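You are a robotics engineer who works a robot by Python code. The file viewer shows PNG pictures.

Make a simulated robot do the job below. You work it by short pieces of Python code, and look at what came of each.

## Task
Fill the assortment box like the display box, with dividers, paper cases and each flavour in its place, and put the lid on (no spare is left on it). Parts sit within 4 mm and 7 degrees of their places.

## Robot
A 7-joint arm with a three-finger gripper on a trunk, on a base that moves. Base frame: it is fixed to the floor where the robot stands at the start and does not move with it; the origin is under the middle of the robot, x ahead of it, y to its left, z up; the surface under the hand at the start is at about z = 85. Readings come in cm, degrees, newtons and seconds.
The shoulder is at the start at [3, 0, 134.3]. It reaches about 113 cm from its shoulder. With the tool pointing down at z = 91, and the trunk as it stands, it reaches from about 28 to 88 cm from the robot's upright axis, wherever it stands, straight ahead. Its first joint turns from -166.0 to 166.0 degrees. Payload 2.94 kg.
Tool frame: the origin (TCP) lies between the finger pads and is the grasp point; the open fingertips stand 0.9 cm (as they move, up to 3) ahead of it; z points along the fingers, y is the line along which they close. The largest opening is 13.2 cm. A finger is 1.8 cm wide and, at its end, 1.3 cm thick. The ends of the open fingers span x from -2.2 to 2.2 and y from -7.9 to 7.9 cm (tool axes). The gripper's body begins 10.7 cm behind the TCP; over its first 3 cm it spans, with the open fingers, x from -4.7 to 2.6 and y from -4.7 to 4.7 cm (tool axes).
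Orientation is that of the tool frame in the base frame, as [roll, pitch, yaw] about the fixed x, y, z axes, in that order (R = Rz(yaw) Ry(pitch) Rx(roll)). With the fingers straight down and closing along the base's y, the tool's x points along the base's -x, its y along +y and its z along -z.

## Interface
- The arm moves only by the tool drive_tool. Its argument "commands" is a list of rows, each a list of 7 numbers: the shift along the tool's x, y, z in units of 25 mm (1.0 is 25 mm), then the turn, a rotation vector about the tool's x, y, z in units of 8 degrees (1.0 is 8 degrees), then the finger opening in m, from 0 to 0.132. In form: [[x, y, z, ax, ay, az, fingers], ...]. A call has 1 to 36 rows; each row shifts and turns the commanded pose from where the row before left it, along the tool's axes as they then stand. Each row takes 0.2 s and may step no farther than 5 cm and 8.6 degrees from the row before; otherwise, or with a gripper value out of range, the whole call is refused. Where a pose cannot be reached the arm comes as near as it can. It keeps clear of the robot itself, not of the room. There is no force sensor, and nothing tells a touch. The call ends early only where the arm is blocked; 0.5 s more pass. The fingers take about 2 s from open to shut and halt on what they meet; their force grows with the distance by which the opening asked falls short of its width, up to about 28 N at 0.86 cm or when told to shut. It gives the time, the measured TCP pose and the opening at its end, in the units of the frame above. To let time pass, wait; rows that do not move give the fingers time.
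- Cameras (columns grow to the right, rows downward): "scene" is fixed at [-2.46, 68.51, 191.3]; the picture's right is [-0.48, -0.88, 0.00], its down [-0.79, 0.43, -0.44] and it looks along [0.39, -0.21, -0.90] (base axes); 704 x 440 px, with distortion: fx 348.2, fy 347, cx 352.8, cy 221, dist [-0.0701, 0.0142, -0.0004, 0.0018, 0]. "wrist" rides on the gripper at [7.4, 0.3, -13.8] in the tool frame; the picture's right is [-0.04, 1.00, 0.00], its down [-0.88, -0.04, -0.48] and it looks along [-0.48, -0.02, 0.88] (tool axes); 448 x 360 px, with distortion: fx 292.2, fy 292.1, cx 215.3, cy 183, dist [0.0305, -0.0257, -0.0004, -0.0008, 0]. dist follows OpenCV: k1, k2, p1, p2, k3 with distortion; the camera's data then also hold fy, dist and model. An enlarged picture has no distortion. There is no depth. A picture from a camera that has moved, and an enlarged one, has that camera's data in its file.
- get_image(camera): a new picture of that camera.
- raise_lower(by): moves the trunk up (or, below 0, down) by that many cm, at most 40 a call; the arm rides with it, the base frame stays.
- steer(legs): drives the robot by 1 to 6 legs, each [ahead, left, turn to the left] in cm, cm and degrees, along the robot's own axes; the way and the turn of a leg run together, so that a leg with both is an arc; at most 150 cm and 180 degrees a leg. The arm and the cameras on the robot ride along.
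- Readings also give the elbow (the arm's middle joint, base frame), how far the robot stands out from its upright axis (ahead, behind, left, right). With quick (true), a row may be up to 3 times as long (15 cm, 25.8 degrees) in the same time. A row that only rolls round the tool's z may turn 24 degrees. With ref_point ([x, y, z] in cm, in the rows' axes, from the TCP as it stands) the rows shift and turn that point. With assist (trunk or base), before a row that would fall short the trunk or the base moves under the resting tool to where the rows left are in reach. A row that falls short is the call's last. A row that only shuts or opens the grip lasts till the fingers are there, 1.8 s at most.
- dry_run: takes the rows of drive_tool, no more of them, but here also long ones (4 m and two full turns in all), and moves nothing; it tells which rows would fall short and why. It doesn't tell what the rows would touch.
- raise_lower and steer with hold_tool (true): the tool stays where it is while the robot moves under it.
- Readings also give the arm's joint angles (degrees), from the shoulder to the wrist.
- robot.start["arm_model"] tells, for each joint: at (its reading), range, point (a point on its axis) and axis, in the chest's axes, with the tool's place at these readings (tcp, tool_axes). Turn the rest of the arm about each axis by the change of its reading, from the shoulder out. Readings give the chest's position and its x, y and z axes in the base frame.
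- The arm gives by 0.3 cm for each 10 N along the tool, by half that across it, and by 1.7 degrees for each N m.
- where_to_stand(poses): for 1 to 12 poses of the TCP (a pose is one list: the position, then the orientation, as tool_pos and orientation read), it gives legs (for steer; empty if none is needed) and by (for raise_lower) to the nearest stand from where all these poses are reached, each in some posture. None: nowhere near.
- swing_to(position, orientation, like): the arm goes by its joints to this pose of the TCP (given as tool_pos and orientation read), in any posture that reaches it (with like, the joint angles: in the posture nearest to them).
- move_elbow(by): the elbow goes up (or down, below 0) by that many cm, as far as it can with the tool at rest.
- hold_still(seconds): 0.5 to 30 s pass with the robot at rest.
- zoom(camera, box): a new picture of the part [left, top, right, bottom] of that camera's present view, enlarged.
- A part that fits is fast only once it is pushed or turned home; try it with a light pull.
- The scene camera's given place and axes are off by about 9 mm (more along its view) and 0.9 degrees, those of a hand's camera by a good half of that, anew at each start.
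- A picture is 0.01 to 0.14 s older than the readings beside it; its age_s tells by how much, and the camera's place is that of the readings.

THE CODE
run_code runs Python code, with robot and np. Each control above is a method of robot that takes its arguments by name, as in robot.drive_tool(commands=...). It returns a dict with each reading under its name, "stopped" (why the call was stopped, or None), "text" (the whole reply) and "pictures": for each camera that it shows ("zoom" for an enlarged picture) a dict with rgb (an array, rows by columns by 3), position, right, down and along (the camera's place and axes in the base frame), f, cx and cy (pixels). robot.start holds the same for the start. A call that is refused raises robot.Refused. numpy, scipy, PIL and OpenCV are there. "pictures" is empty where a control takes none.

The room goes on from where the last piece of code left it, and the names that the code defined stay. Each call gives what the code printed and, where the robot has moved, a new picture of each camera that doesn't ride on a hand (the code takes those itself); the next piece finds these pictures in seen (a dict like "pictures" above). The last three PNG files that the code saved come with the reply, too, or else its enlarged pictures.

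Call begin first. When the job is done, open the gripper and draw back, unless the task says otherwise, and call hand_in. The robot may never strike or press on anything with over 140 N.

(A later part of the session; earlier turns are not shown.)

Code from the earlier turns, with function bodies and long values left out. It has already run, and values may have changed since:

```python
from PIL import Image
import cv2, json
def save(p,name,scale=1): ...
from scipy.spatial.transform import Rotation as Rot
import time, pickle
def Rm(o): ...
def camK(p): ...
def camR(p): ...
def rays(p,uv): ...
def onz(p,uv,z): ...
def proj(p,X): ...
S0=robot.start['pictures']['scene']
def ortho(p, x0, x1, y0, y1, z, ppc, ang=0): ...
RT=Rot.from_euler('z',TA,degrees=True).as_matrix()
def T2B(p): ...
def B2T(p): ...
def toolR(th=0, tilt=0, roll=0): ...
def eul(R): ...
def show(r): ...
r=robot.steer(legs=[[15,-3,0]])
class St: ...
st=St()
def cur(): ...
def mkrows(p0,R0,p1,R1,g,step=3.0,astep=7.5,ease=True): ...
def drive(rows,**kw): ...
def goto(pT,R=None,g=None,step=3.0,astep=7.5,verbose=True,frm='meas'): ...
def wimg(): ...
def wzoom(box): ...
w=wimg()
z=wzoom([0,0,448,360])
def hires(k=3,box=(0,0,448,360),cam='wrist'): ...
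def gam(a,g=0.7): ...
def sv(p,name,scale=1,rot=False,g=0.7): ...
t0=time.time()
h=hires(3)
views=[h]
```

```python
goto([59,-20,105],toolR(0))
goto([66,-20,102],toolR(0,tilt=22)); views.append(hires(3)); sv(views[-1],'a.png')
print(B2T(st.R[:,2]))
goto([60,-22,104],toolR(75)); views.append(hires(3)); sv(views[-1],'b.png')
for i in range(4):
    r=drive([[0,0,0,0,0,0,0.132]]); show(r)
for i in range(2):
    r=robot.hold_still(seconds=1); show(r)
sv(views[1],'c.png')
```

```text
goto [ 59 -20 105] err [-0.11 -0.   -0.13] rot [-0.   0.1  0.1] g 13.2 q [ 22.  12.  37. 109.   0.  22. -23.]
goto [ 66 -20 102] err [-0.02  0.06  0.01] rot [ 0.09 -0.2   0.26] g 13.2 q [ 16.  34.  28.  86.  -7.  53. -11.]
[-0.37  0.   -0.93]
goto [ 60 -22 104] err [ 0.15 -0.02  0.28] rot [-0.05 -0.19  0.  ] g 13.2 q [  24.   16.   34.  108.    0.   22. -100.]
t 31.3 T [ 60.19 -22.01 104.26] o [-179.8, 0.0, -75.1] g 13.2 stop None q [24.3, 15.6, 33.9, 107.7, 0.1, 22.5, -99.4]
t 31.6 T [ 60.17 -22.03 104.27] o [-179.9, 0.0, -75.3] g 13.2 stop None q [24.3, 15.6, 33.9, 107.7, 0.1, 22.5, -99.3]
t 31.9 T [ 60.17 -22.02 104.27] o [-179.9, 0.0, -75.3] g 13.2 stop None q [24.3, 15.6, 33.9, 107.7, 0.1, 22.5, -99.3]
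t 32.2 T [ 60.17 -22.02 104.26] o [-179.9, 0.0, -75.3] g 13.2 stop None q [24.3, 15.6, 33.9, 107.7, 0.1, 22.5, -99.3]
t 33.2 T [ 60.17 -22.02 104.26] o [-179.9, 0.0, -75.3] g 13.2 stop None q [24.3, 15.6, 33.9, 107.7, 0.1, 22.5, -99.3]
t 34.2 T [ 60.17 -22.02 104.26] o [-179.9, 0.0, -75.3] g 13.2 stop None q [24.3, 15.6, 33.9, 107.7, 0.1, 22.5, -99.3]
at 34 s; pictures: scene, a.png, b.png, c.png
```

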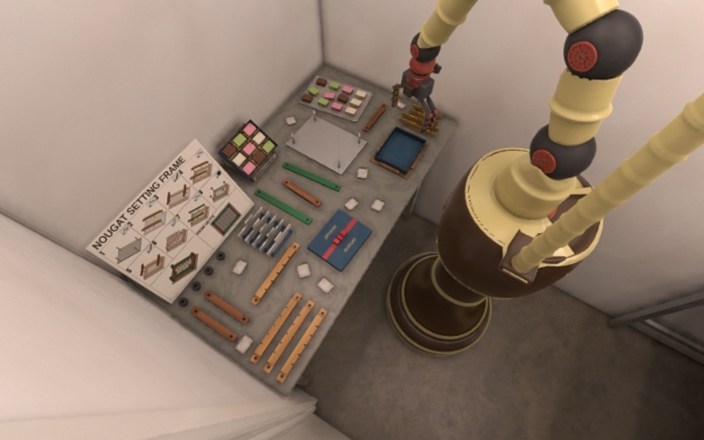

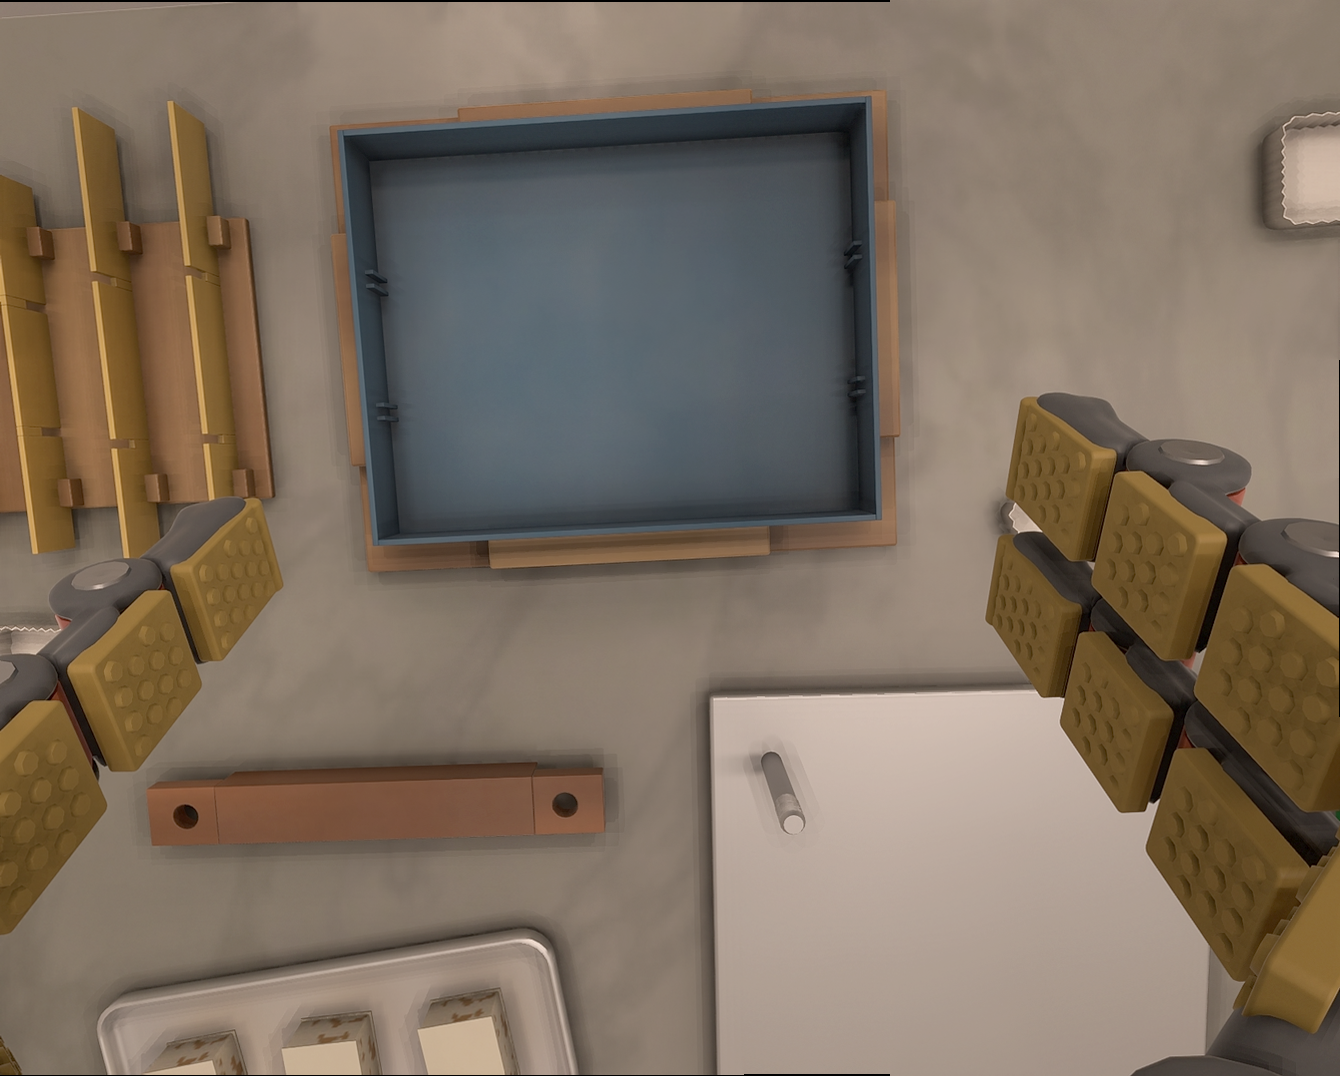

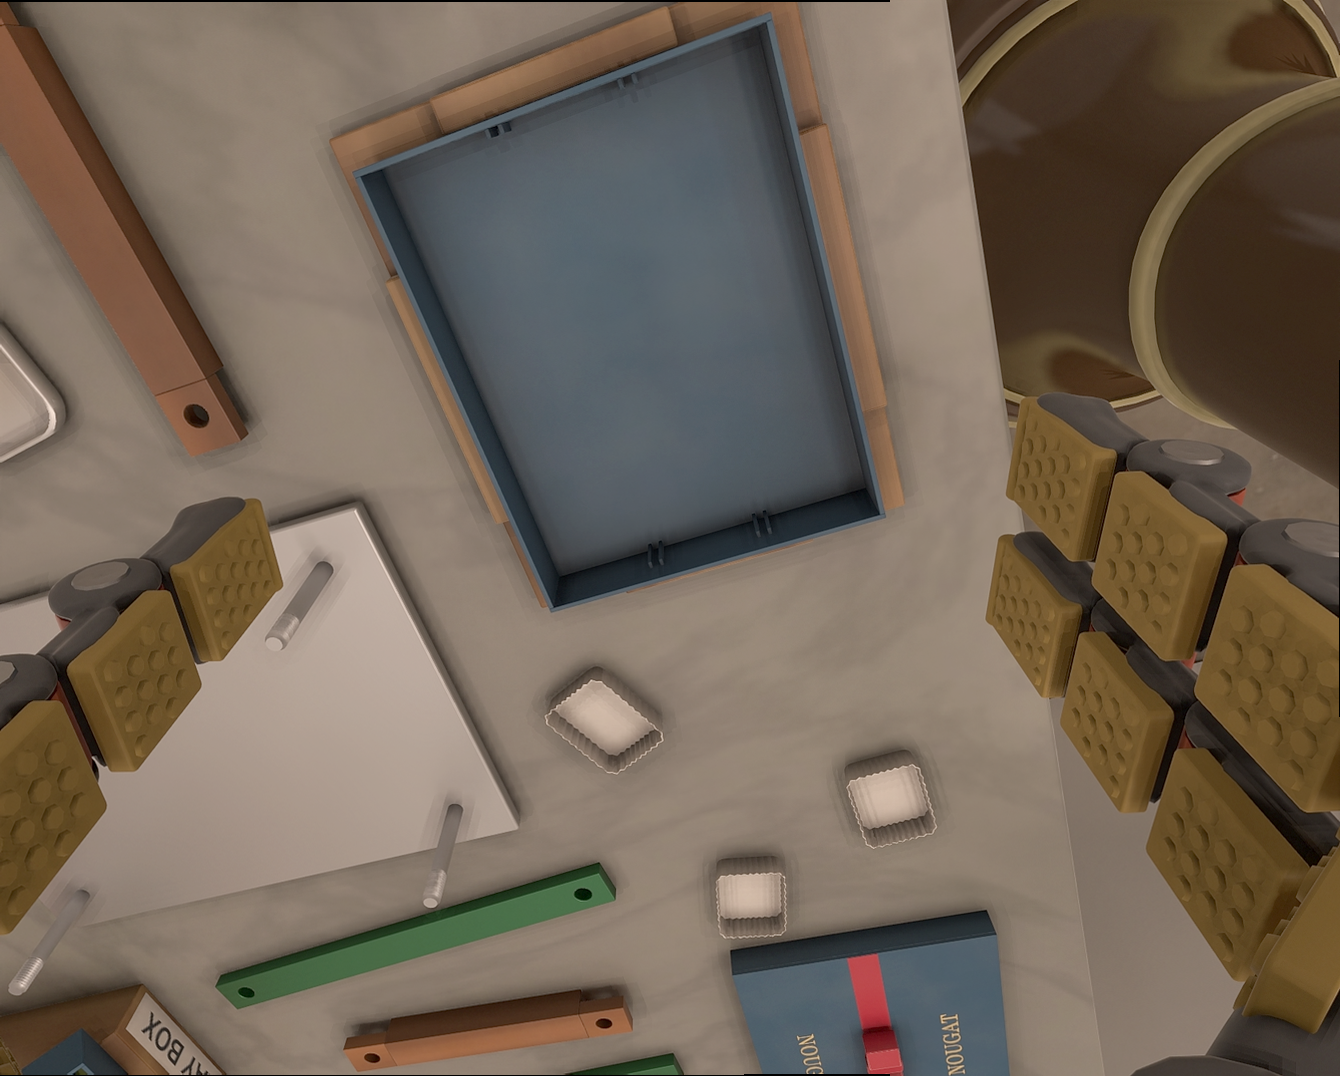

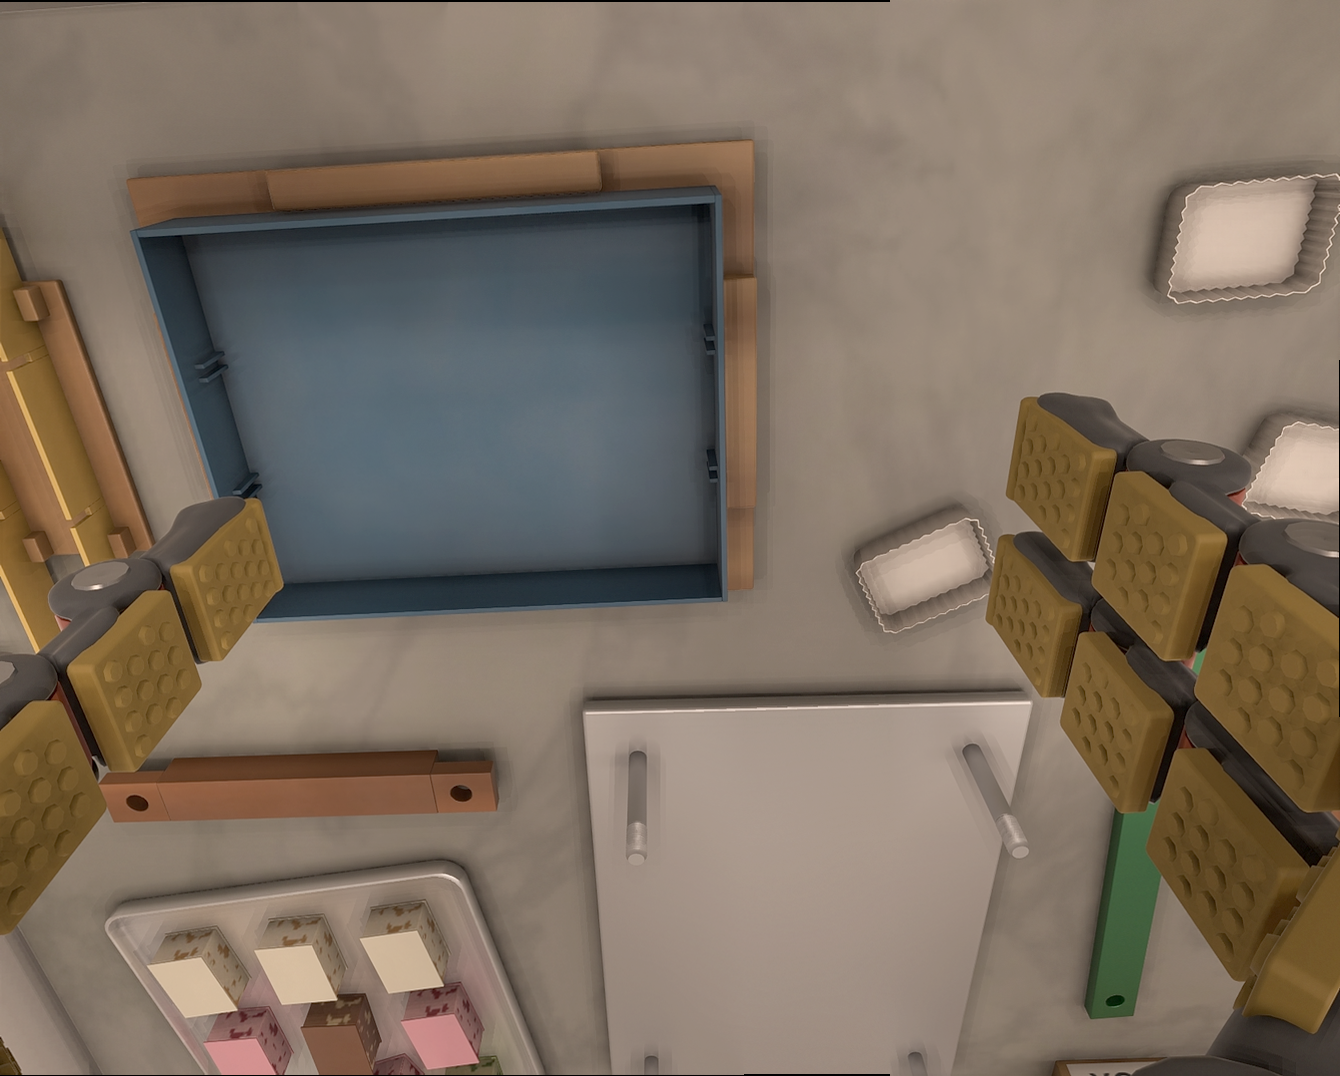

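```python
from scipy.optimize import least_squares
obs=[dict(A=(388,256),B=(852,225),C=(837,552),D=(446,572),PA=(369,213),PB=(869,180),H1=(322,733),H2=(597,723),P1=(759,766),P2=(1076,759),G2=(1148,912)),
dict(A=(131,231),B=(721,195),C=(727,600),PA=(128,180),PB=(753,141),PC=(753,588),H1=(137,803),H2=(461,793),P1=(637,858),P2=(1020,851),G2=(1115,1000)),
dict(C=(440,454),B=(812,405),PB=(832,409),H2=(65,156),P1=(112,423),P2=(256,763),G1=(432,795),K1=(435,941),K2=(175,951)),
dict(B=(450,90),C=(901,58),D=(869,565),A=(521,582),PB=(425,50),PC=(920,14),H2=(1145,393),P1=(1249,182)),
dict(C=(408,56),D=(955,128),A=(858,511),B=(411,463),PC=(391,12),PD=(973,89)),
dict(A=(338,131),B=(871,97),C=(881,519),D=(373,545),PA=(330,127),PB=(886,91),PC=(896,544),PD=(368,571),H1=(185,816),H2=(565,804),P1=(793,824)),
dict(D=(354,173),A=(771,15),B=(885,516),C=(551,611),PD=(330,141),H2=(196,415),P1=(274,643),P2=(431,902),G1=(583,894),G2=(246,992),K1=(604,1023),K2=(372,1057))]
# nominal mount
ms=[(Rm(v['to']).T@(v['position']-v['tp']),Rm(v['to']).T@camR(v)) for v in views]
for m in ms: print(m[0],np.degrees(Rot.from_matrix(m[1]).as_rotvec()))
Mt0=np.mean([m[0] for m in ms],0); MR0=Rot.from_matrix([m[1] for m in ms]).mean().as_matrix()
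names=sorted({k for o in obs for k in o})
def tri(pairs):
    A=np.zeros((3,3)); b=np.zeros(3)
    for o,d in pairs:
        d=d/np.linalg.norm(d); P=np.eye(3)-np.outer(d,d); A+=P; b+=P@o
    X=np.linalg.solve(A,b)
    return X,[float(np.linalg.norm(np.cross(X-o,d/np.linalg.norm(d)))) for o,d in pairs]
X0=np.array([tri([(views[i]['position'],rays(views[i],[o[n]])[0]) for i,o in enumerate(obs) if n in o])[0] for n in names])
def rv(x): return Rot.from_rotvec(np.radians(x)).as_matrix()
def ba(x,sp=0.05,sr=0.1,sf=0.003,sc=2):
    m=x[:6]; it=x[6:9]; nv=len(obs); dv=x[9:9+6*nv].reshape(nv,6); X=x[9+6*nv:].reshape(-1,3)
    res=[]
    for i,o in enumerate(obs):
        v=views[i]; Rt=camR(v)@MR0.T; pt=v['position']-Rt@Mt0
        Rt=rv(dv[i,3:])@Rt; pt=pt+dv[i,:3]
        Rc=Rt@MR0@rv(m[3:]); pc=pt+Rt@(Mt0+m[:3])
        for n,uv in o.items():
            c=(X[names.index(n)]-pc)@Rc
            res+=list((v['f']*(1+it[0])*c[:2]/c[2]+[v['cx']+it[1],v['cy']+it[2]]-uv)/0.7)
    return np.r_[res,(dv[:,:3]/sp).ravel(),(dv[:,3:]/sr).ravel(),m[:3]/0.5,m[3:]/0.6,it[0]/sf,it[1:]/sc]
x0=np.r_[np.zeros(9+6*len(obs)),X0.ravel()]
s=least_squares(ba,x0,x_scale='jac')
x=s.x; cov=np.linalg.inv(s.jac.T@s.jac)
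print('mount',x[:6],'+-',np.sqrt(np.diag(cov))[:6],'intr',x[6]*100,x[7:9],np.sqrt(np.diag(cov))[6:9])
print(x[9:9+6*len(obs)].reshape(-1,6))
no=sum(len(o) for o in obs)*2
print('rms px',np.sqrt(np.mean((s.fun[:no]*0.7)**2)),np.abs(s.fun[:no]*.7).max())
XP=dict(zip(names,B2T(x[9+6*len(obs):].reshape(-1,3))))
for n in names: print(n,XP[n])
```

```text
[  7.4    0.38 -13.91] [-21.83 -22.92  90.29]
[  7.4    0.33 -13.96] [-21.79 -22.93  90.34]
[  7.3    0.14 -13.8 ] [-21.92 -22.84  90.31]
[  7.2    0.22 -13.64] [-21.85 -22.9   90.27]
[  7.47   0.37 -13.92] [-21.89 -22.86  90.43]
[  7.36   0.25 -13.93] [-21.89 -22.85  90.56]
[  7.38   0.39 -13.72] [-22.03 -22.81  90.4 ]
mount [-0.2   0.23  0.09  0.56 -0.32 -0.04] +- [0.07 0.06 0.25 0.1  0.14 0.25] intr 0.2033799443358214 [-0.18 -1.74] [0.   1.19 1.5 ]
[[-0.    0.    0.   -0.04  0.08  0.05]
 [ 0.03  0.03 -0.07  0.01  0.   -0.03]
 [ 0.02 -0.05 -0.01 -0.02 -0.03  0.01]
 [ 0.01  0.04  0.12  0.05 -0.05 -0.11]
 [-0.09 -0.02 -0.01 -0.01  0.09 -0.06]
 [-0.02  0.03 -0.01  0.05 -0.05  0.07]
 [ 0.05 -0.02 -0.02 -0.02 -0.02  0.06]]
rms px 0.3584095554809651 1.1343856957645926
A [ 53.86 -29.38  88.38]
B [ 53.58 -12.44  88.33]
C [ 66.93 -12.24  88.35]
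D [ 67.19 -29.17  88.41]
G1 [71.87  5.31 86.5 ]
G2 [92.92  7.75 86.02]
H1 [ 77.12 -37.37  86.79]
H2 [ 77.1  -23.37  86.74]
K1 [73.64 14.11 87.52]
K2 [87.85 14.07 86.88]
P1 [ 75.93 -15.77  91.6 ]
P2 [75.91 -1.87 91.76]
PA [ 52.69 -30.64  85.5 ]
PB [ 52.39 -11.26  85.61]
PC [ 68.09 -11.02  85.63]
PD [ 68.41 -30.34  85.64]
at 34 s; pictures: none, as the robot has not moved
```

```python
def toolpose(v,wc=0.5):
    Rc=camR(v)@MR0.T; pc=v['position']-Rc@Mt0
    Rt=Rm(v['to']); pt=v['tp']
    R=Rt@Rot.from_rotvec(wc*Rot.from_matrix(Rt.T@Rc).as_rotvec()).as_matrix()
    camp=wc*v['position']+(1-wc)*(pt+Rt@Mt0)
    return camp-R@Mt0,R
def ba(x,wc,sp=0.1,sr=0.1,sf=0.003,sc=2):
    m=x[:6]; it=x[6:9]; nv=len(obs); dv=x[9:9+6*nv].reshape(nv,6); X=x[9+6*nv:].reshape(-1,3)
    res=[]
    for i,o in enumerate(obs):
        v=views[i]; pt,Rt=toolpose(v,wc)
        Rt=rv(dv[i,3:])@Rt; pt=pt+dv[i,:3]
        Rc=Rt@MR0@rv(m[3:]); pc=pt+Rt@(Mt0+m[:3])
        for n,uv in o.items():
            c=(X[names.index(n)]-pc)@Rc
            res+=list((v['f']*(1+it[0])*c[:2]/c[2]+[v['cx']+it[1],v['cy']+it[2]]-uv)/0.5)
    return np.r_[res,(dv[:,:3]/sp).ravel(),(dv[:,3:]/sr).ravel(),m[:3]/0.5,m[3:]/0.6,it[0]/sf,it[1:]/sc]
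for wc in (0,0.5,1):
    s=least_squares(ba,x,x_scale='jac',args=(wc,)); y=s.x
    dv=y[9:9+6*len(obs)].reshape(-1,6)
    print(wc,s.cost,y[:6],y[6]*100,y[7:9],dv.std(0))
    Xq=dict(zip(names,B2T(y[9+6*len(obs):].reshape(-1,3)))); print(Xq['A'],Xq['B'],Xq['C'],Xq['D'])
print(Mt0)
```

```text
0 40.34574850633859 [-0.18  0.19  0.12  0.52 -0.2  -0.29] 0.25494517224950636 [-0.6  -1.79] [0.05 0.05 0.08 0.04 0.07 0.08]
[ 53.94 -29.36  88.4 ] [ 53.57 -12.46  88.35] [ 66.89 -12.19  88.39] [ 67.23 -29.09  88.45]
0.5 36.195285817169875 [-0.18  0.2   0.09  0.54 -0.26 -0.16] 0.2569687060081472 [-0.55 -1.91] [0.03 0.02 0.04 0.03 0.06 0.06]
[ 53.9  -29.37  88.39] [ 53.57 -12.45  88.33] [ 66.91 -12.21  88.37] [ 67.21 -29.14  88.43]
1 37.93995878143819 [-0.17  0.22  0.07  0.56 -0.33 -0.03] 0.259144494055286 [-0.5  -2.03] [0.05 0.04 0.06 0.03 0.05 0.07]
[ 53.86 -29.39  88.38] [ 53.57 -12.44  88.32] [ 66.93 -12.24  88.34] [ 67.19 -29.18  88.42]
[  7.36   0.3  -13.84]
at 34 s; pictures: none, as the robot has not moved
```

```python
s=least_squares(ba,x,x_scale='jac',args=(0.5,)); xc=s.x
XP=dict(zip(names,B2T(xc[9+6*len(obs):].reshape(-1,3))))
Mt=Mt0+xc[:3]; MR=MR0@rv(xc[3:6]); FS=1+xc[6]; DC=xc[7:9]/876.6
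def cal(v,dv=None):
    # calibrated camera in TABLE frame
    pt,Rt=toolpose(v,0.5)
    if dv is not None: Rt=rv(dv[3:])@Rt; pt=pt+dv[:3]
    pt=RT.T@pt; Rt=RT.T@Rt
    Rc=Rt@MR; q=dict(rgb=v['rgb'],position=pt+Rt@Mt,right=Rc[:,0],down=Rc[:,1],along=Rc[:,2],f=v['f']*FS,cx=v['cx']+DC[0]*v['f'],cy=v['cy']+DC[1]*v['f'],pt=pt,Rt=Rt)
    if 'dist' in v: q['dist']=v['dist']
    return q
dvs=xc[9:9+6*len(obs)].reshape(-1,6)
CV=[cal(v,d) for v,d in zip(views,dvs)]
def toolcam(v):
    return dict(rgb=v['rgb'],position=Mt,right=MR[:,0],down=MR[:,1],along=MR[:,2],f=v['f']*FS,cx=v['cx']+DC[0]*v['f'],cy=v['cy']+DC[1]*v['f'])
def grip(g,n=1):
    st.g=g/100; r=drive([[0,0,0,0,0,0,st.g]]*n); return r['grip_width']
def szoom(pT,half=30):
    uv=proj(S0,T2B(pT))[0]; w=half*1.6
    return robot.zoom(camera='scene',box=[float(uv[0]-w),float(uv[1]-half),float(uv[0]+w),float(uv[1]+half)])['pictures']['zoom']
goto([58,20,112],toolR(120))
ims=[];wims=[];FG={}
for g in (6,3.4,1.5,0):
    print(grip(g,2))
    z=szoom([58,20,114],37); ims.append(z['rgb']); h=hires(2,(110,80,340,260)); wims.append(h['rgb']); FG[g]=(z,h)
sv(np.vstack([np.hstack(ims[:2]),np.hstack(ims[2:])]),'a.png')
sv(np.vstack([np.hstack(wims[:2]),np.hstack(wims[2:])]),'b.png',1.5)
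```

```text
goto [ 58  20 112] err [-0.1   0.06 -0.27] rot [-0.06  0.31  0.1 ] g 13.2 q [-30.   8.  30. 110.   0.  32. -90.]
6.0
3.43
1.51
0.02
at 44 s; pictures: scene, a.png, b.png
```

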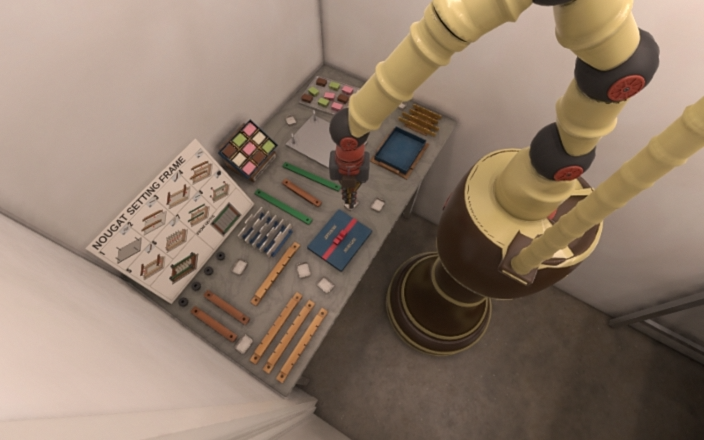

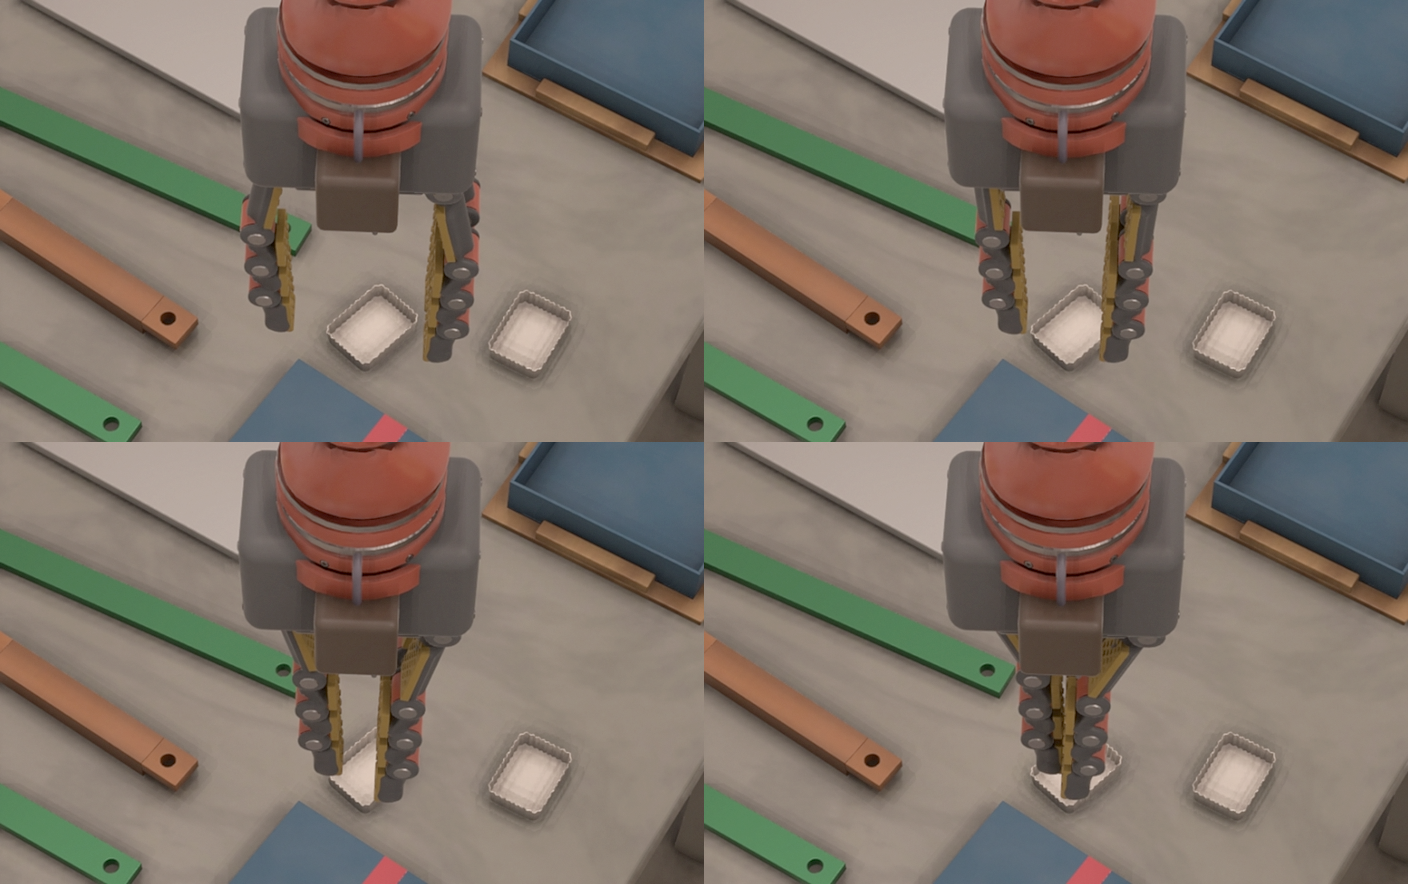

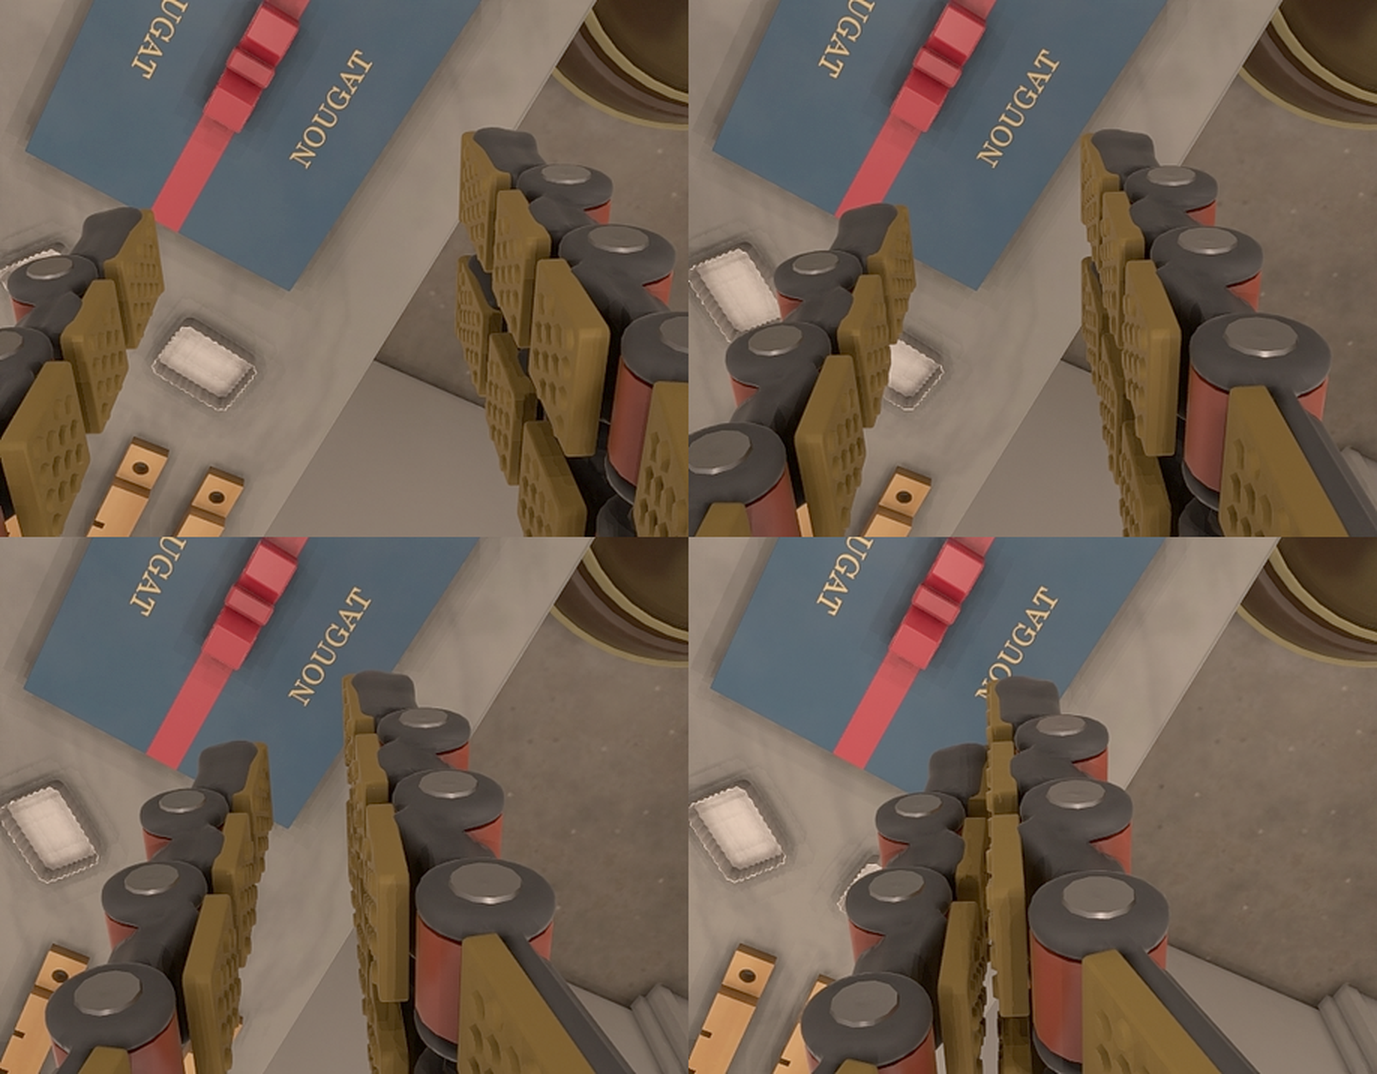

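```python
def onplane(p,uv,n,d):
    r=rays(p,uv); o=np.asarray(p['position'],float); n=np.asarray(n,float)
    return o+r*((d-o@n)/(r@n))[:,None]
tc=toolcam(views[0])
print(onplane(tc,[(1021,400),(1007,482),(1001,537),(987,610)],[0,1,0],6.6))
print(onplane(tc,[(260,500),(283,580)],[0,1,0],-6.6))
for g,off,pts in ((6,(0,0),[(462,133),(459,258),(152,210)]),(3.4,(689,0),[(1081,134),(1081,259),(908,207)]),(1.5,(0,537),[(343,676),None,(267,744)]),(0,(689,537),[(986,680),None,None])):
    tc=toolcam(FG[g][1])
    for q,xx in zip(pts,(2.15,-0.45,0.85)):
        if q: print(g,xx,onplane(tc,[(np.array(q)-off)/1.5],[1,0,0],xx))
def T(*a):
    X,e=tri([(c['position'],rays(c,[uv])[0]) for c,uv in a]); return X,np.round(e,2)
print('L1 near end',T((CV[0],(229,218)),(CV[3],(505,690)),(CV[5],(170,101)),(CV[4],(986,553))))
print('L1 far end',T((CV[0],(331,599)),(CV[3],(894,673)),(CV[4],(1138,97))))
print('L2 near end',T((CV[0],(145,224)),(CV[3],(514,749)),(CV[5],(75,108))))
print('L2 far end',T((CV[3],(889,734)),(CV[4],(1235,110))))
print('S1 near',T((CV[0],(78,279)),(CV[3],(562,802))))
print('S1 far',T((CV[3],(844,792)),(CV[4],(1305,183))))
print('S2 near',T((CV[0],(0,282)),(CV[3],(569,852))))
print('S2 far',T((CV[3],(841,843)),(CV[5],(35,553))))
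```

```text
[[ 2.16  6.6   0.53]
 [ 0.64  6.6   0.54]
 [-0.39  6.6   0.41]
 [-1.99  6.6   0.49]]
[[ 0.92 -6.6   0.32]
 [-0.74 -6.6   0.37]]
6 2.15 [[2.15 3.   2.63]]
6 -0.45 [[-0.45  3.03  2.56]]
6 0.85 [[ 0.85 -3.11  2.55]]
3.4 2.15 [[2.15 1.68 2.74]]
3.4 -0.45 [[-0.45  1.66  2.63]]
3.4 0.85 [[ 0.85 -1.77  2.58]]
1.5 2.15 [[2.15 0.73 2.55]]
1.5 0.85 [[ 0.85 -0.81  2.48]]
0 2.15 [[ 2.15 -0.15  2.41]]
L1 near end (array([ 52.43, -35.2 ,  87.52]), array([0.04, 0.07, 0.02, 0.07]))
L1 far end (array([ 68.85, -34.85,  87.57]), array([0.01, 0.03, 0.03]))
L2 near end (array([ 52.5 , -38.38,  87.49]), array([0.05, 0.04, 0.01]))
L2 far end (array([ 68.91, -38.07,  87.56]), array([0.02, 0.02]))
S1 near (array([ 54.35, -41.55,  87.51]), array([0.04, 0.04]))
S1 far (array([ 67.16, -41.31,  87.57]), array([0., 0.]))
S2 near (array([ 54.38, -44.66,  87.49]), array([0.02, 0.02]))
S2 far (array([ 65.94, -36.4 ,  94.82]), array([0.68, 0.68]))
at 44 s; pictures: none, as the robot has not moved
```

```python
def path(wps,g=None,step=3.0,astep=7.5,verbose=True):
    # wps: list of (pT,R); rows from the tracked commanded pose
    rows=[]; p0,R0=st.p,st.R
    if g is not None: st.g=g/100
    for pT,R in wps:
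        p1=T2B(pT); R1=R0 if R is None else R
        rows+=mkrows(p0,R0,p1,R1,st.g,step,astep); p0,R0=p1,R1
    r=drive(rows); st.p,st.R=p0,R0
    pm,Rr=cur()
    if r['stopped']: st.p,st.R=pm,Rr
    if verbose: print('at',B2T(p0),'err',B2T(pm-p0),'rot',np.degrees(B2T(Rot.from_matrix(Rr@R0.T).as_rotvec())),'g',r['grip_width'],'q',np.array(r['joint angles']).round(0))
    return r
path([([60,-10,104],toolR(0)),([60.4,-27,100],toolR(-90)),([60.4,-29,94],None)],g=13.2)
def look(X,k=6,half=None):
    # zoom of the wrist camera round the table-frame point(s) X
    w=wimg(); c=cal(w); uv=proj(c,X)
    lo=uv.min(0)-4; hi=uv.max(0)+4
    lo=np.clip(lo,0,[448,360]); hi=np.clip(hi,0,[448,360])
    return hires(k,(lo[0],lo[1],hi[0],hi[1]))
h1=look([[56.5,-28,85.5],[64.5,-28,85.5],[56.5,-45,88],[64.5,-45,88]],6); sv(h1,'a.png'); print(h1['rgb'].shape)
h2=hires(3); sv(h2,'b.png')
```

```text
at [ 60.4 -29.   94. ] err [-0.19  0.   -0.17] rot [-0.  -0.1  0. ] g 13.21 q [32. 29. 39. 96.  0. 17. 58.]
(1149, 675, 3)
at 53 s; pictures: scene, a.png, b.png
```

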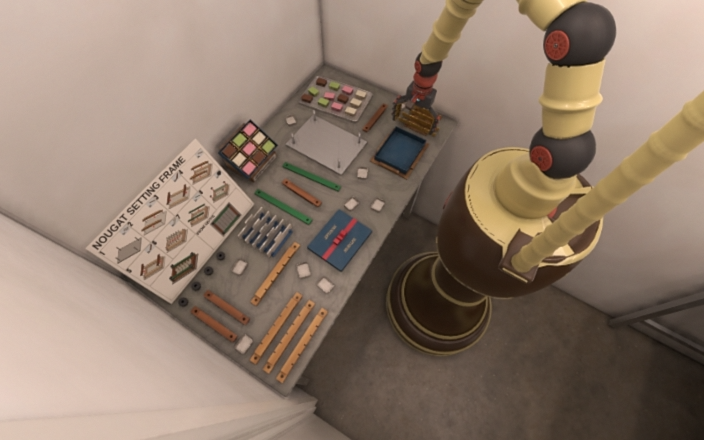

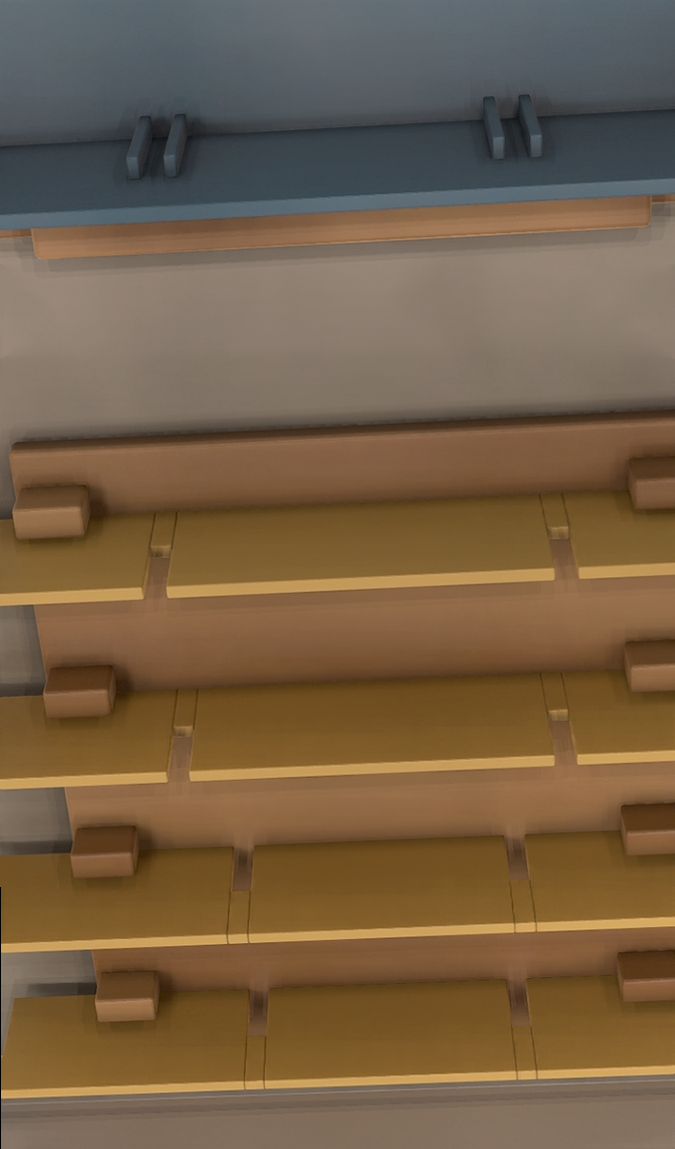

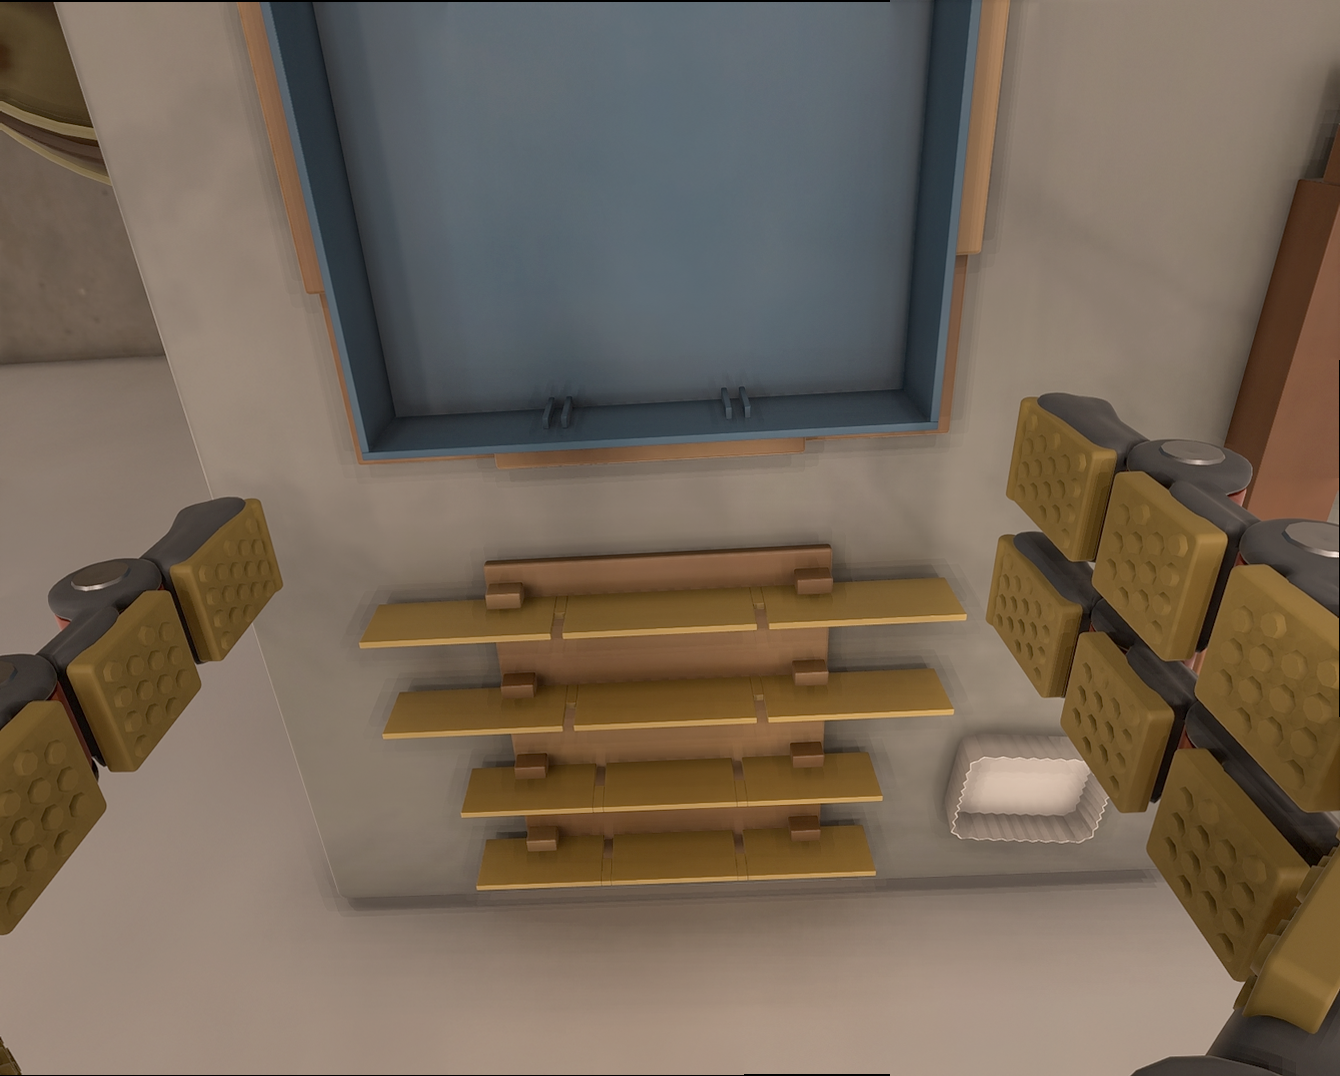

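```python
from scipy.ndimage import map_coordinates, gaussian_filter1d
def projf(c,X):
    X=np.asarray(X,float).reshape(-1,3); R=np.array([c['right'],c['down'],c['along']]).T
    q=(X-c['position'])@R
    return c['f']*q[:,:2]/q[:,2:]+[c['cx'],c['cy']]
def findedge(c,P0,P1,n=20,w=6,ch=None,sign=0,thr=2.0,tl=4,sm=0.8):
    # returns s (0..1), uv of edge points. sign: +1 if value rises to the left-normal side given by (dy,-dx)
    P0=np.asarray(P0,float);P1=np.asarray(P1,float)
    ss=(np.arange(n)+.5)/n; X=P0+ss[:,None]*(P1-P0); uv=projf(c,X); uv2=projf(c,X+1e-3*(P1-P0))
    t=uv2-uv; t/=np.linalg.norm(t,axis=1)[:,None]; nn=np.c_[t[:,1],-t[:,0]]
    H,W=c['rgb'].shape[:2]; o=np.arange(-w-3,w+3.01,0.25); a=np.arange(-tl,tl+1)
    if '_f' not in c: c['_f']=np.asarray(c['rgb']).astype(np.float32)
    out=[]
    for i in range(n):
        G=uv[i]+o[:,None,None]*nn[i]+a[None,:,None]*t[i]
        if G[...,0].min()<4 or G[...,1].min()<4 or G[...,0].max()>W-5 or G[...,1].max()>H-5: continue
        pr=cv2.remap(c['_f'],G[...,0].astype(np.float32),G[...,1].astype(np.float32),cv2.INTER_CUBIC).mean(1)
        g=gaussian_filter1d(pr,sm*4,axis=0,order=1)*4
        if ch is None: m=np.linalg.norm(g,axis=1)
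        else:
            m=g@np.asarray(ch,float); m=np.abs(m) if sign==0 else m*sign
        m2=m[12:-12]; k=int(np.argmax(m2))
        if k==0 or k==len(m2)-1 or m2[k]<thr: continue
        d=0.5*(m2[k-1]-m2[k+1])/(m2[k-1]-2*m2[k]+m2[k+1])
        out.append((ss[i],*(uv[i]+(o[12+k]+d*0.25)*nn[i])))
    return np.array(out).reshape(-1,3)
def lres(c,P0,P1,uv):
    a,b=projf(c,[P0,P1]); t=(b-a)/np.linalg.norm(b-a); return (uv-a)@np.array([t[1],-t[0]])
def movecam(c,d,about=None):
    q=dict(c); R=rv(d[3:]); o=c['pt'] if about is None else about
    for k in ('right','down','along'): q[k]=R@c[k]
    q['position']=o+R@(c['position']-o)+d[:3]; q['pt']=o+R@(c['pt']-o)+d[:3]; q['Rt']=R@c['Rt']; return q
BOX=dict(u=60.40,v=-20.79,phi=1.03,W=13.33,L=16.93,t=0.2,zt=88.38,zf=85.8)
def b2t(p,B=None):
    B=B or BOX; return np.asarray(p,float)@rv([0,0,B['phi']]).T+[B['u'],B['v'],0]
def t2b(p,B=None):
    B=B or BOX; return (np.asarray(p,float)-[B['u'],B['v'],0])@rv([0,0,B['phi']])
def rect(a,b,z): return np.array([[-a,-b,z],[-a,b,z],[a,b,z],[a,-b,z]])
def draw(c,segs,scale=1,col=(0,255,0),img=None):
    im=gam(c['rgb']).copy() if img is None else img
    if scale!=1 and img is None: im=cv2.resize(im,None,fx=scale,fy=scale,interpolation=cv2.INTER_CUBIC)
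    for P0,P1 in segs:
        a,b=(projf(c,[P0,P1])+.5)*scale-.5
        cv2.line(im,tuple(int(round(k*16)) for k in a),tuple(int(round(k*16)) for k in b),col,1,cv2.LINE_AA,4)
    return im
def loop(P): return [(P[i],P[(i+1)%len(P)]) for i in range(len(P))]
c2=cal(h2); c1=cal(h1)
print(t2b(onz(c2,[(363,459),(938,428),(370,452),(932,421)],88.38)))
print('floor',t2b(onz(c2,[(397,416),(902,389)],85.8)))
im=draw(c2,loop(b2t(rect(6.665,8.465,88.38)))+loop(b2t(rect(6.465,8.265,88.38)))+loop(b2t(rect(6.465,8.265,85.8))))
Image.fromarray(im).save('a.png')
```

```text
[[-6.81 -8.43 88.38]
 [ 6.6  -8.43 88.38]
 [-6.61 -8.27 88.38]
 [ 6.45 -8.25 88.38]]
floor [[-6.63 -8.29 85.8 ]
 [ 6.43 -8.32 85.8 ]]
at 53 s; pictures: a.png
```

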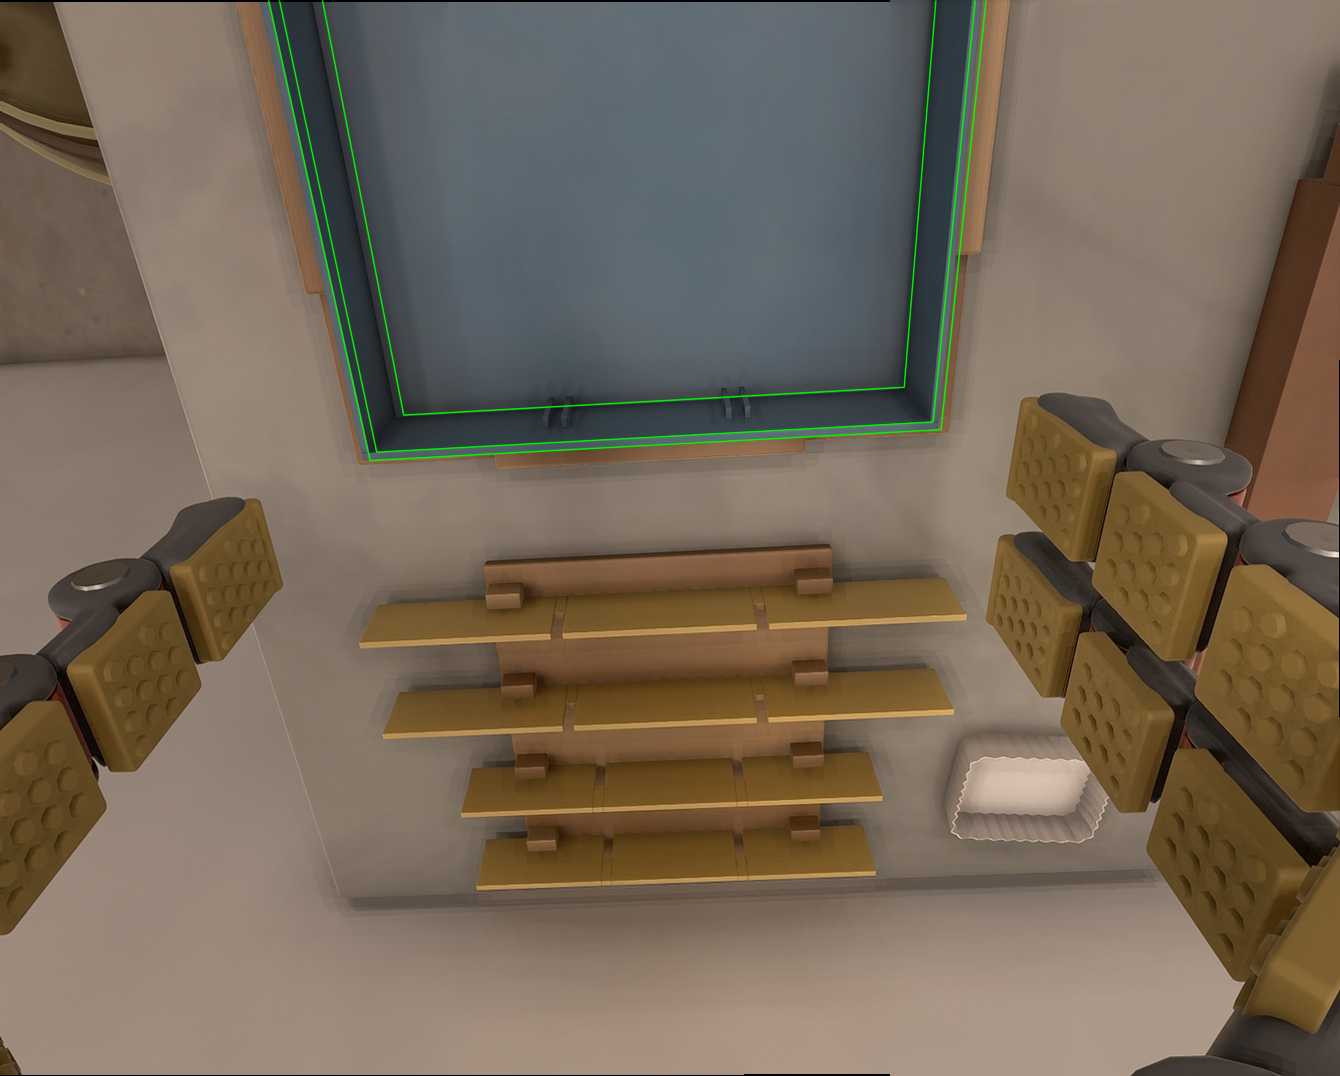

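```python
def boxsegs(B):
    a,b,t=B['W']/2,B['L']/2,B['t']
    return loop(b2t(rect(a,b,B['zt']),B)),loop(b2t(rect(a-t,b-t,B['zt']),B)),loop(b2t(rect(a-t,b-t,B['zf']),B))
def shrink(s,k=0.04): return (s[0]+(s[1]-s[0])*k,s[1]+(s[0]-s[1])*k)
def boxmeas(c,B,w,kinds=(0,1,2),n=30):
    S=boxsegs(B); M=[]; cp=t2b(c['position'],B)
    inside=[cp[0]>-B['W']/2+1,cp[1]<B['L']/2-1,cp[0]<B['W']/2-1,cp[1]>-B['L']/2+1]
    for kd in kinds:
        for j in range(4):
            if not inside[j]:
                if kd!=1: continue
                continue
            P0,P1=shrink(S[kd][j])
            # outward direction sign in picture
            mid=(P0+P1)/2; out=mid-np.array([B['u'],B['v'],mid[2]]); out/=np.linalg.norm(out)
            sg=np.sign(lres(c,P0,P1,projf(c,[mid+0.1*out]))[0])
            if kd==0: e=findedge(c,P0,P1,n,w,ch=(1,0,-1),sign=sg,thr=4)
            elif kd==1: e=findedge(c,P0,P1,n,w,ch=(0,.5,.5),sign=sg,thr=2.5)
            else: e=findedge(c,P0,P1,n,w,ch=(0,.5,.5),sign=-sg,thr=1.5)
            if len(e): M.append((kd,j,e[:,1:]))
    return M
def boxres(c,B,M):
    S=boxsegs(B); return np.concatenate([lres(c,*S[kd][j],uv)*(0.5 if kd==2 else 1) for kd,j,uv in M])
def track(c,B=None,kinds=(0,1,2),verbose=True,sp=0.08,sr=0.12):
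    B=B or BOX; d=np.zeros(6); k=c['f']/880
    if '_f' not in c: c['_f']=np.asarray(c['rgb']).astype(np.float32)
    for w,kk in ((14*k,(0,)),(5*k,(0,)),(3*k,kinds),(2.5*k,kinds)):
        M=boxmeas(movecam(c,d),B,w,kk)
        f=lambda d:np.r_[np.arcsinh(boxres(movecam(c,d),B,M)/(0.5*k))*0.5,d[:3]/sp,d[3:]/sr]
        d=least_squares(lambda d:np.r_[(lambda r:np.sign(r)*np.sqrt(np.log1p((r/(0.7*k))**2)))(boxres(movecam(c,d),B,M)),d[:3]/sp,d[3:]/sr],d,x_scale=0.05).x
    q=movecam(c,d); r=boxres(q,B,M); q['M']=M; q['d']=d
    if verbose: print('track d',d,'n',len(r),'med|r| %.2f'%np.median(np.abs(r)),'sides',sorted({(j) for kd,j,uv in M if len(uv)>3}))
    return q
allv=views+[h2]
CT=[track(cal(v)) for v in allv]
def joint(y):
    B=dict(BOX); B.update(zip(('u','v','phi','W','L','t','zt','zf'),y[:8])); res=[]
    for i,c in enumerate(CB):
        d=y[8+6*i:14+6*i]; r=boxres(movecam(c,d),B,CT[i]['M'])
        res+=[np.sign(r)*np.sqrt(np.log1p((r/0.7)**2)),d[:3]/0.06,d[3:]/0.08]
    return np.concatenate(res)
CB=[cal(v) for v in allv]
for it in range(2):
    y=least_squares(joint,np.r_[[BOX[k] for k in ('u','v','phi','W','L','t','zt','zf')],np.concatenate([c['d'] for c in CT])],x_scale=0.05).x
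    BOX.update(zip(('u','v','phi','W','L','t','zt','zf'),y[:8])); print({k:round(float(v),3) for k,v in BOX.items()})
    CT=[track(cal(v),verbose=it==1) for v in allv]
```

```text
track d [ 0.02  0.04 -0.2   0.02  0.03  0.03] n 260 med|r| 0.22 sides [1, 2, 3]
track d [ 0.04 -0.02 -0.13  0.1   0.04  0.01] n 232 med|r| 0.28 sides [1, 2, 3]
track d [ 0.06 -0.   -0.2  -0.    0.01 -0.05] n 223 med|r| 0.23 sides [0, 1, 2]
track d [ 0.04 -0.06 -0.14 -0.07  0.05 -0.06] n 269 med|r| 0.23 sides [0, 2, 3]
track d [-0.06 -0.02 -0.15  0.08  0.03 -0.02] n 262 med|r| 0.26 sides [0, 1, 3]
track d [-0.04  0.04 -0.11 -0.03 -0.2  -0.07] n 354 med|r| 0.25 sides [0, 1, 2, 3]
track d [-0.01  0.06 -0.3   0.02  0.06 -0.03] n 268 med|r| 0.24 sides [0, 1, 2]
track d [ 0.11 -0.07 -0.17  0.08 -0.13  0.01] n 181 med|r| 0.37 sides [0, 2, 3]
{'u': 60.383, 'v': -20.793, 'phi': 1.057, 'W': 13.365, 'L': 16.956, 't': 0.187, 'zt': 88.47, 'zf': 85.976}
{'u': 60.383, 'v': -20.793, 'phi': 1.058, 'W': 13.364, 'L': 16.955, 't': 0.187, 'zt': 88.471, 'zf': 85.979}
track d [-0.03  0.05 -0.03 -0.01 -0.01  0.05] n 260 med|r| 0.06 sides [1, 2, 3]
track d [-0.02  0.02  0.01 -0.01 -0.07 -0.  ] n 232 med|r| 0.08 sides [1, 2, 3]
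track d [ 0.02 -0.04  0.    0.05 -0.04 -0.02] n 228 med|r| 0.05 sides [0, 1, 2]
track d [ 0.02 -0.02  0.06 -0.1   0.04 -0.03] n 270 med|r| 0.08 sides [0, 2, 3]
track d [-0.05 -0.02  0.02  0.08  0.1   0.01] n 264 med|r| 0.05 sides [0, 1, 3]
track d [-0.01  0.05  0.05 -0.04 -0.04 -0.04] n 354 med|r| 0.05 sides [0, 1, 2, 3]
track d [-0.04  0.01 -0.1   0.04  0.03 -0.01] n 268 med|r| 0.09 sides [0, 1, 2]
track d [ 0.11 -0.05 -0.   -0.03  0.02  0.  ] n 176 med|r| 0.09 sides [0, 2, 3]
at 53 s; pictures: none, as the robot has not moved
```

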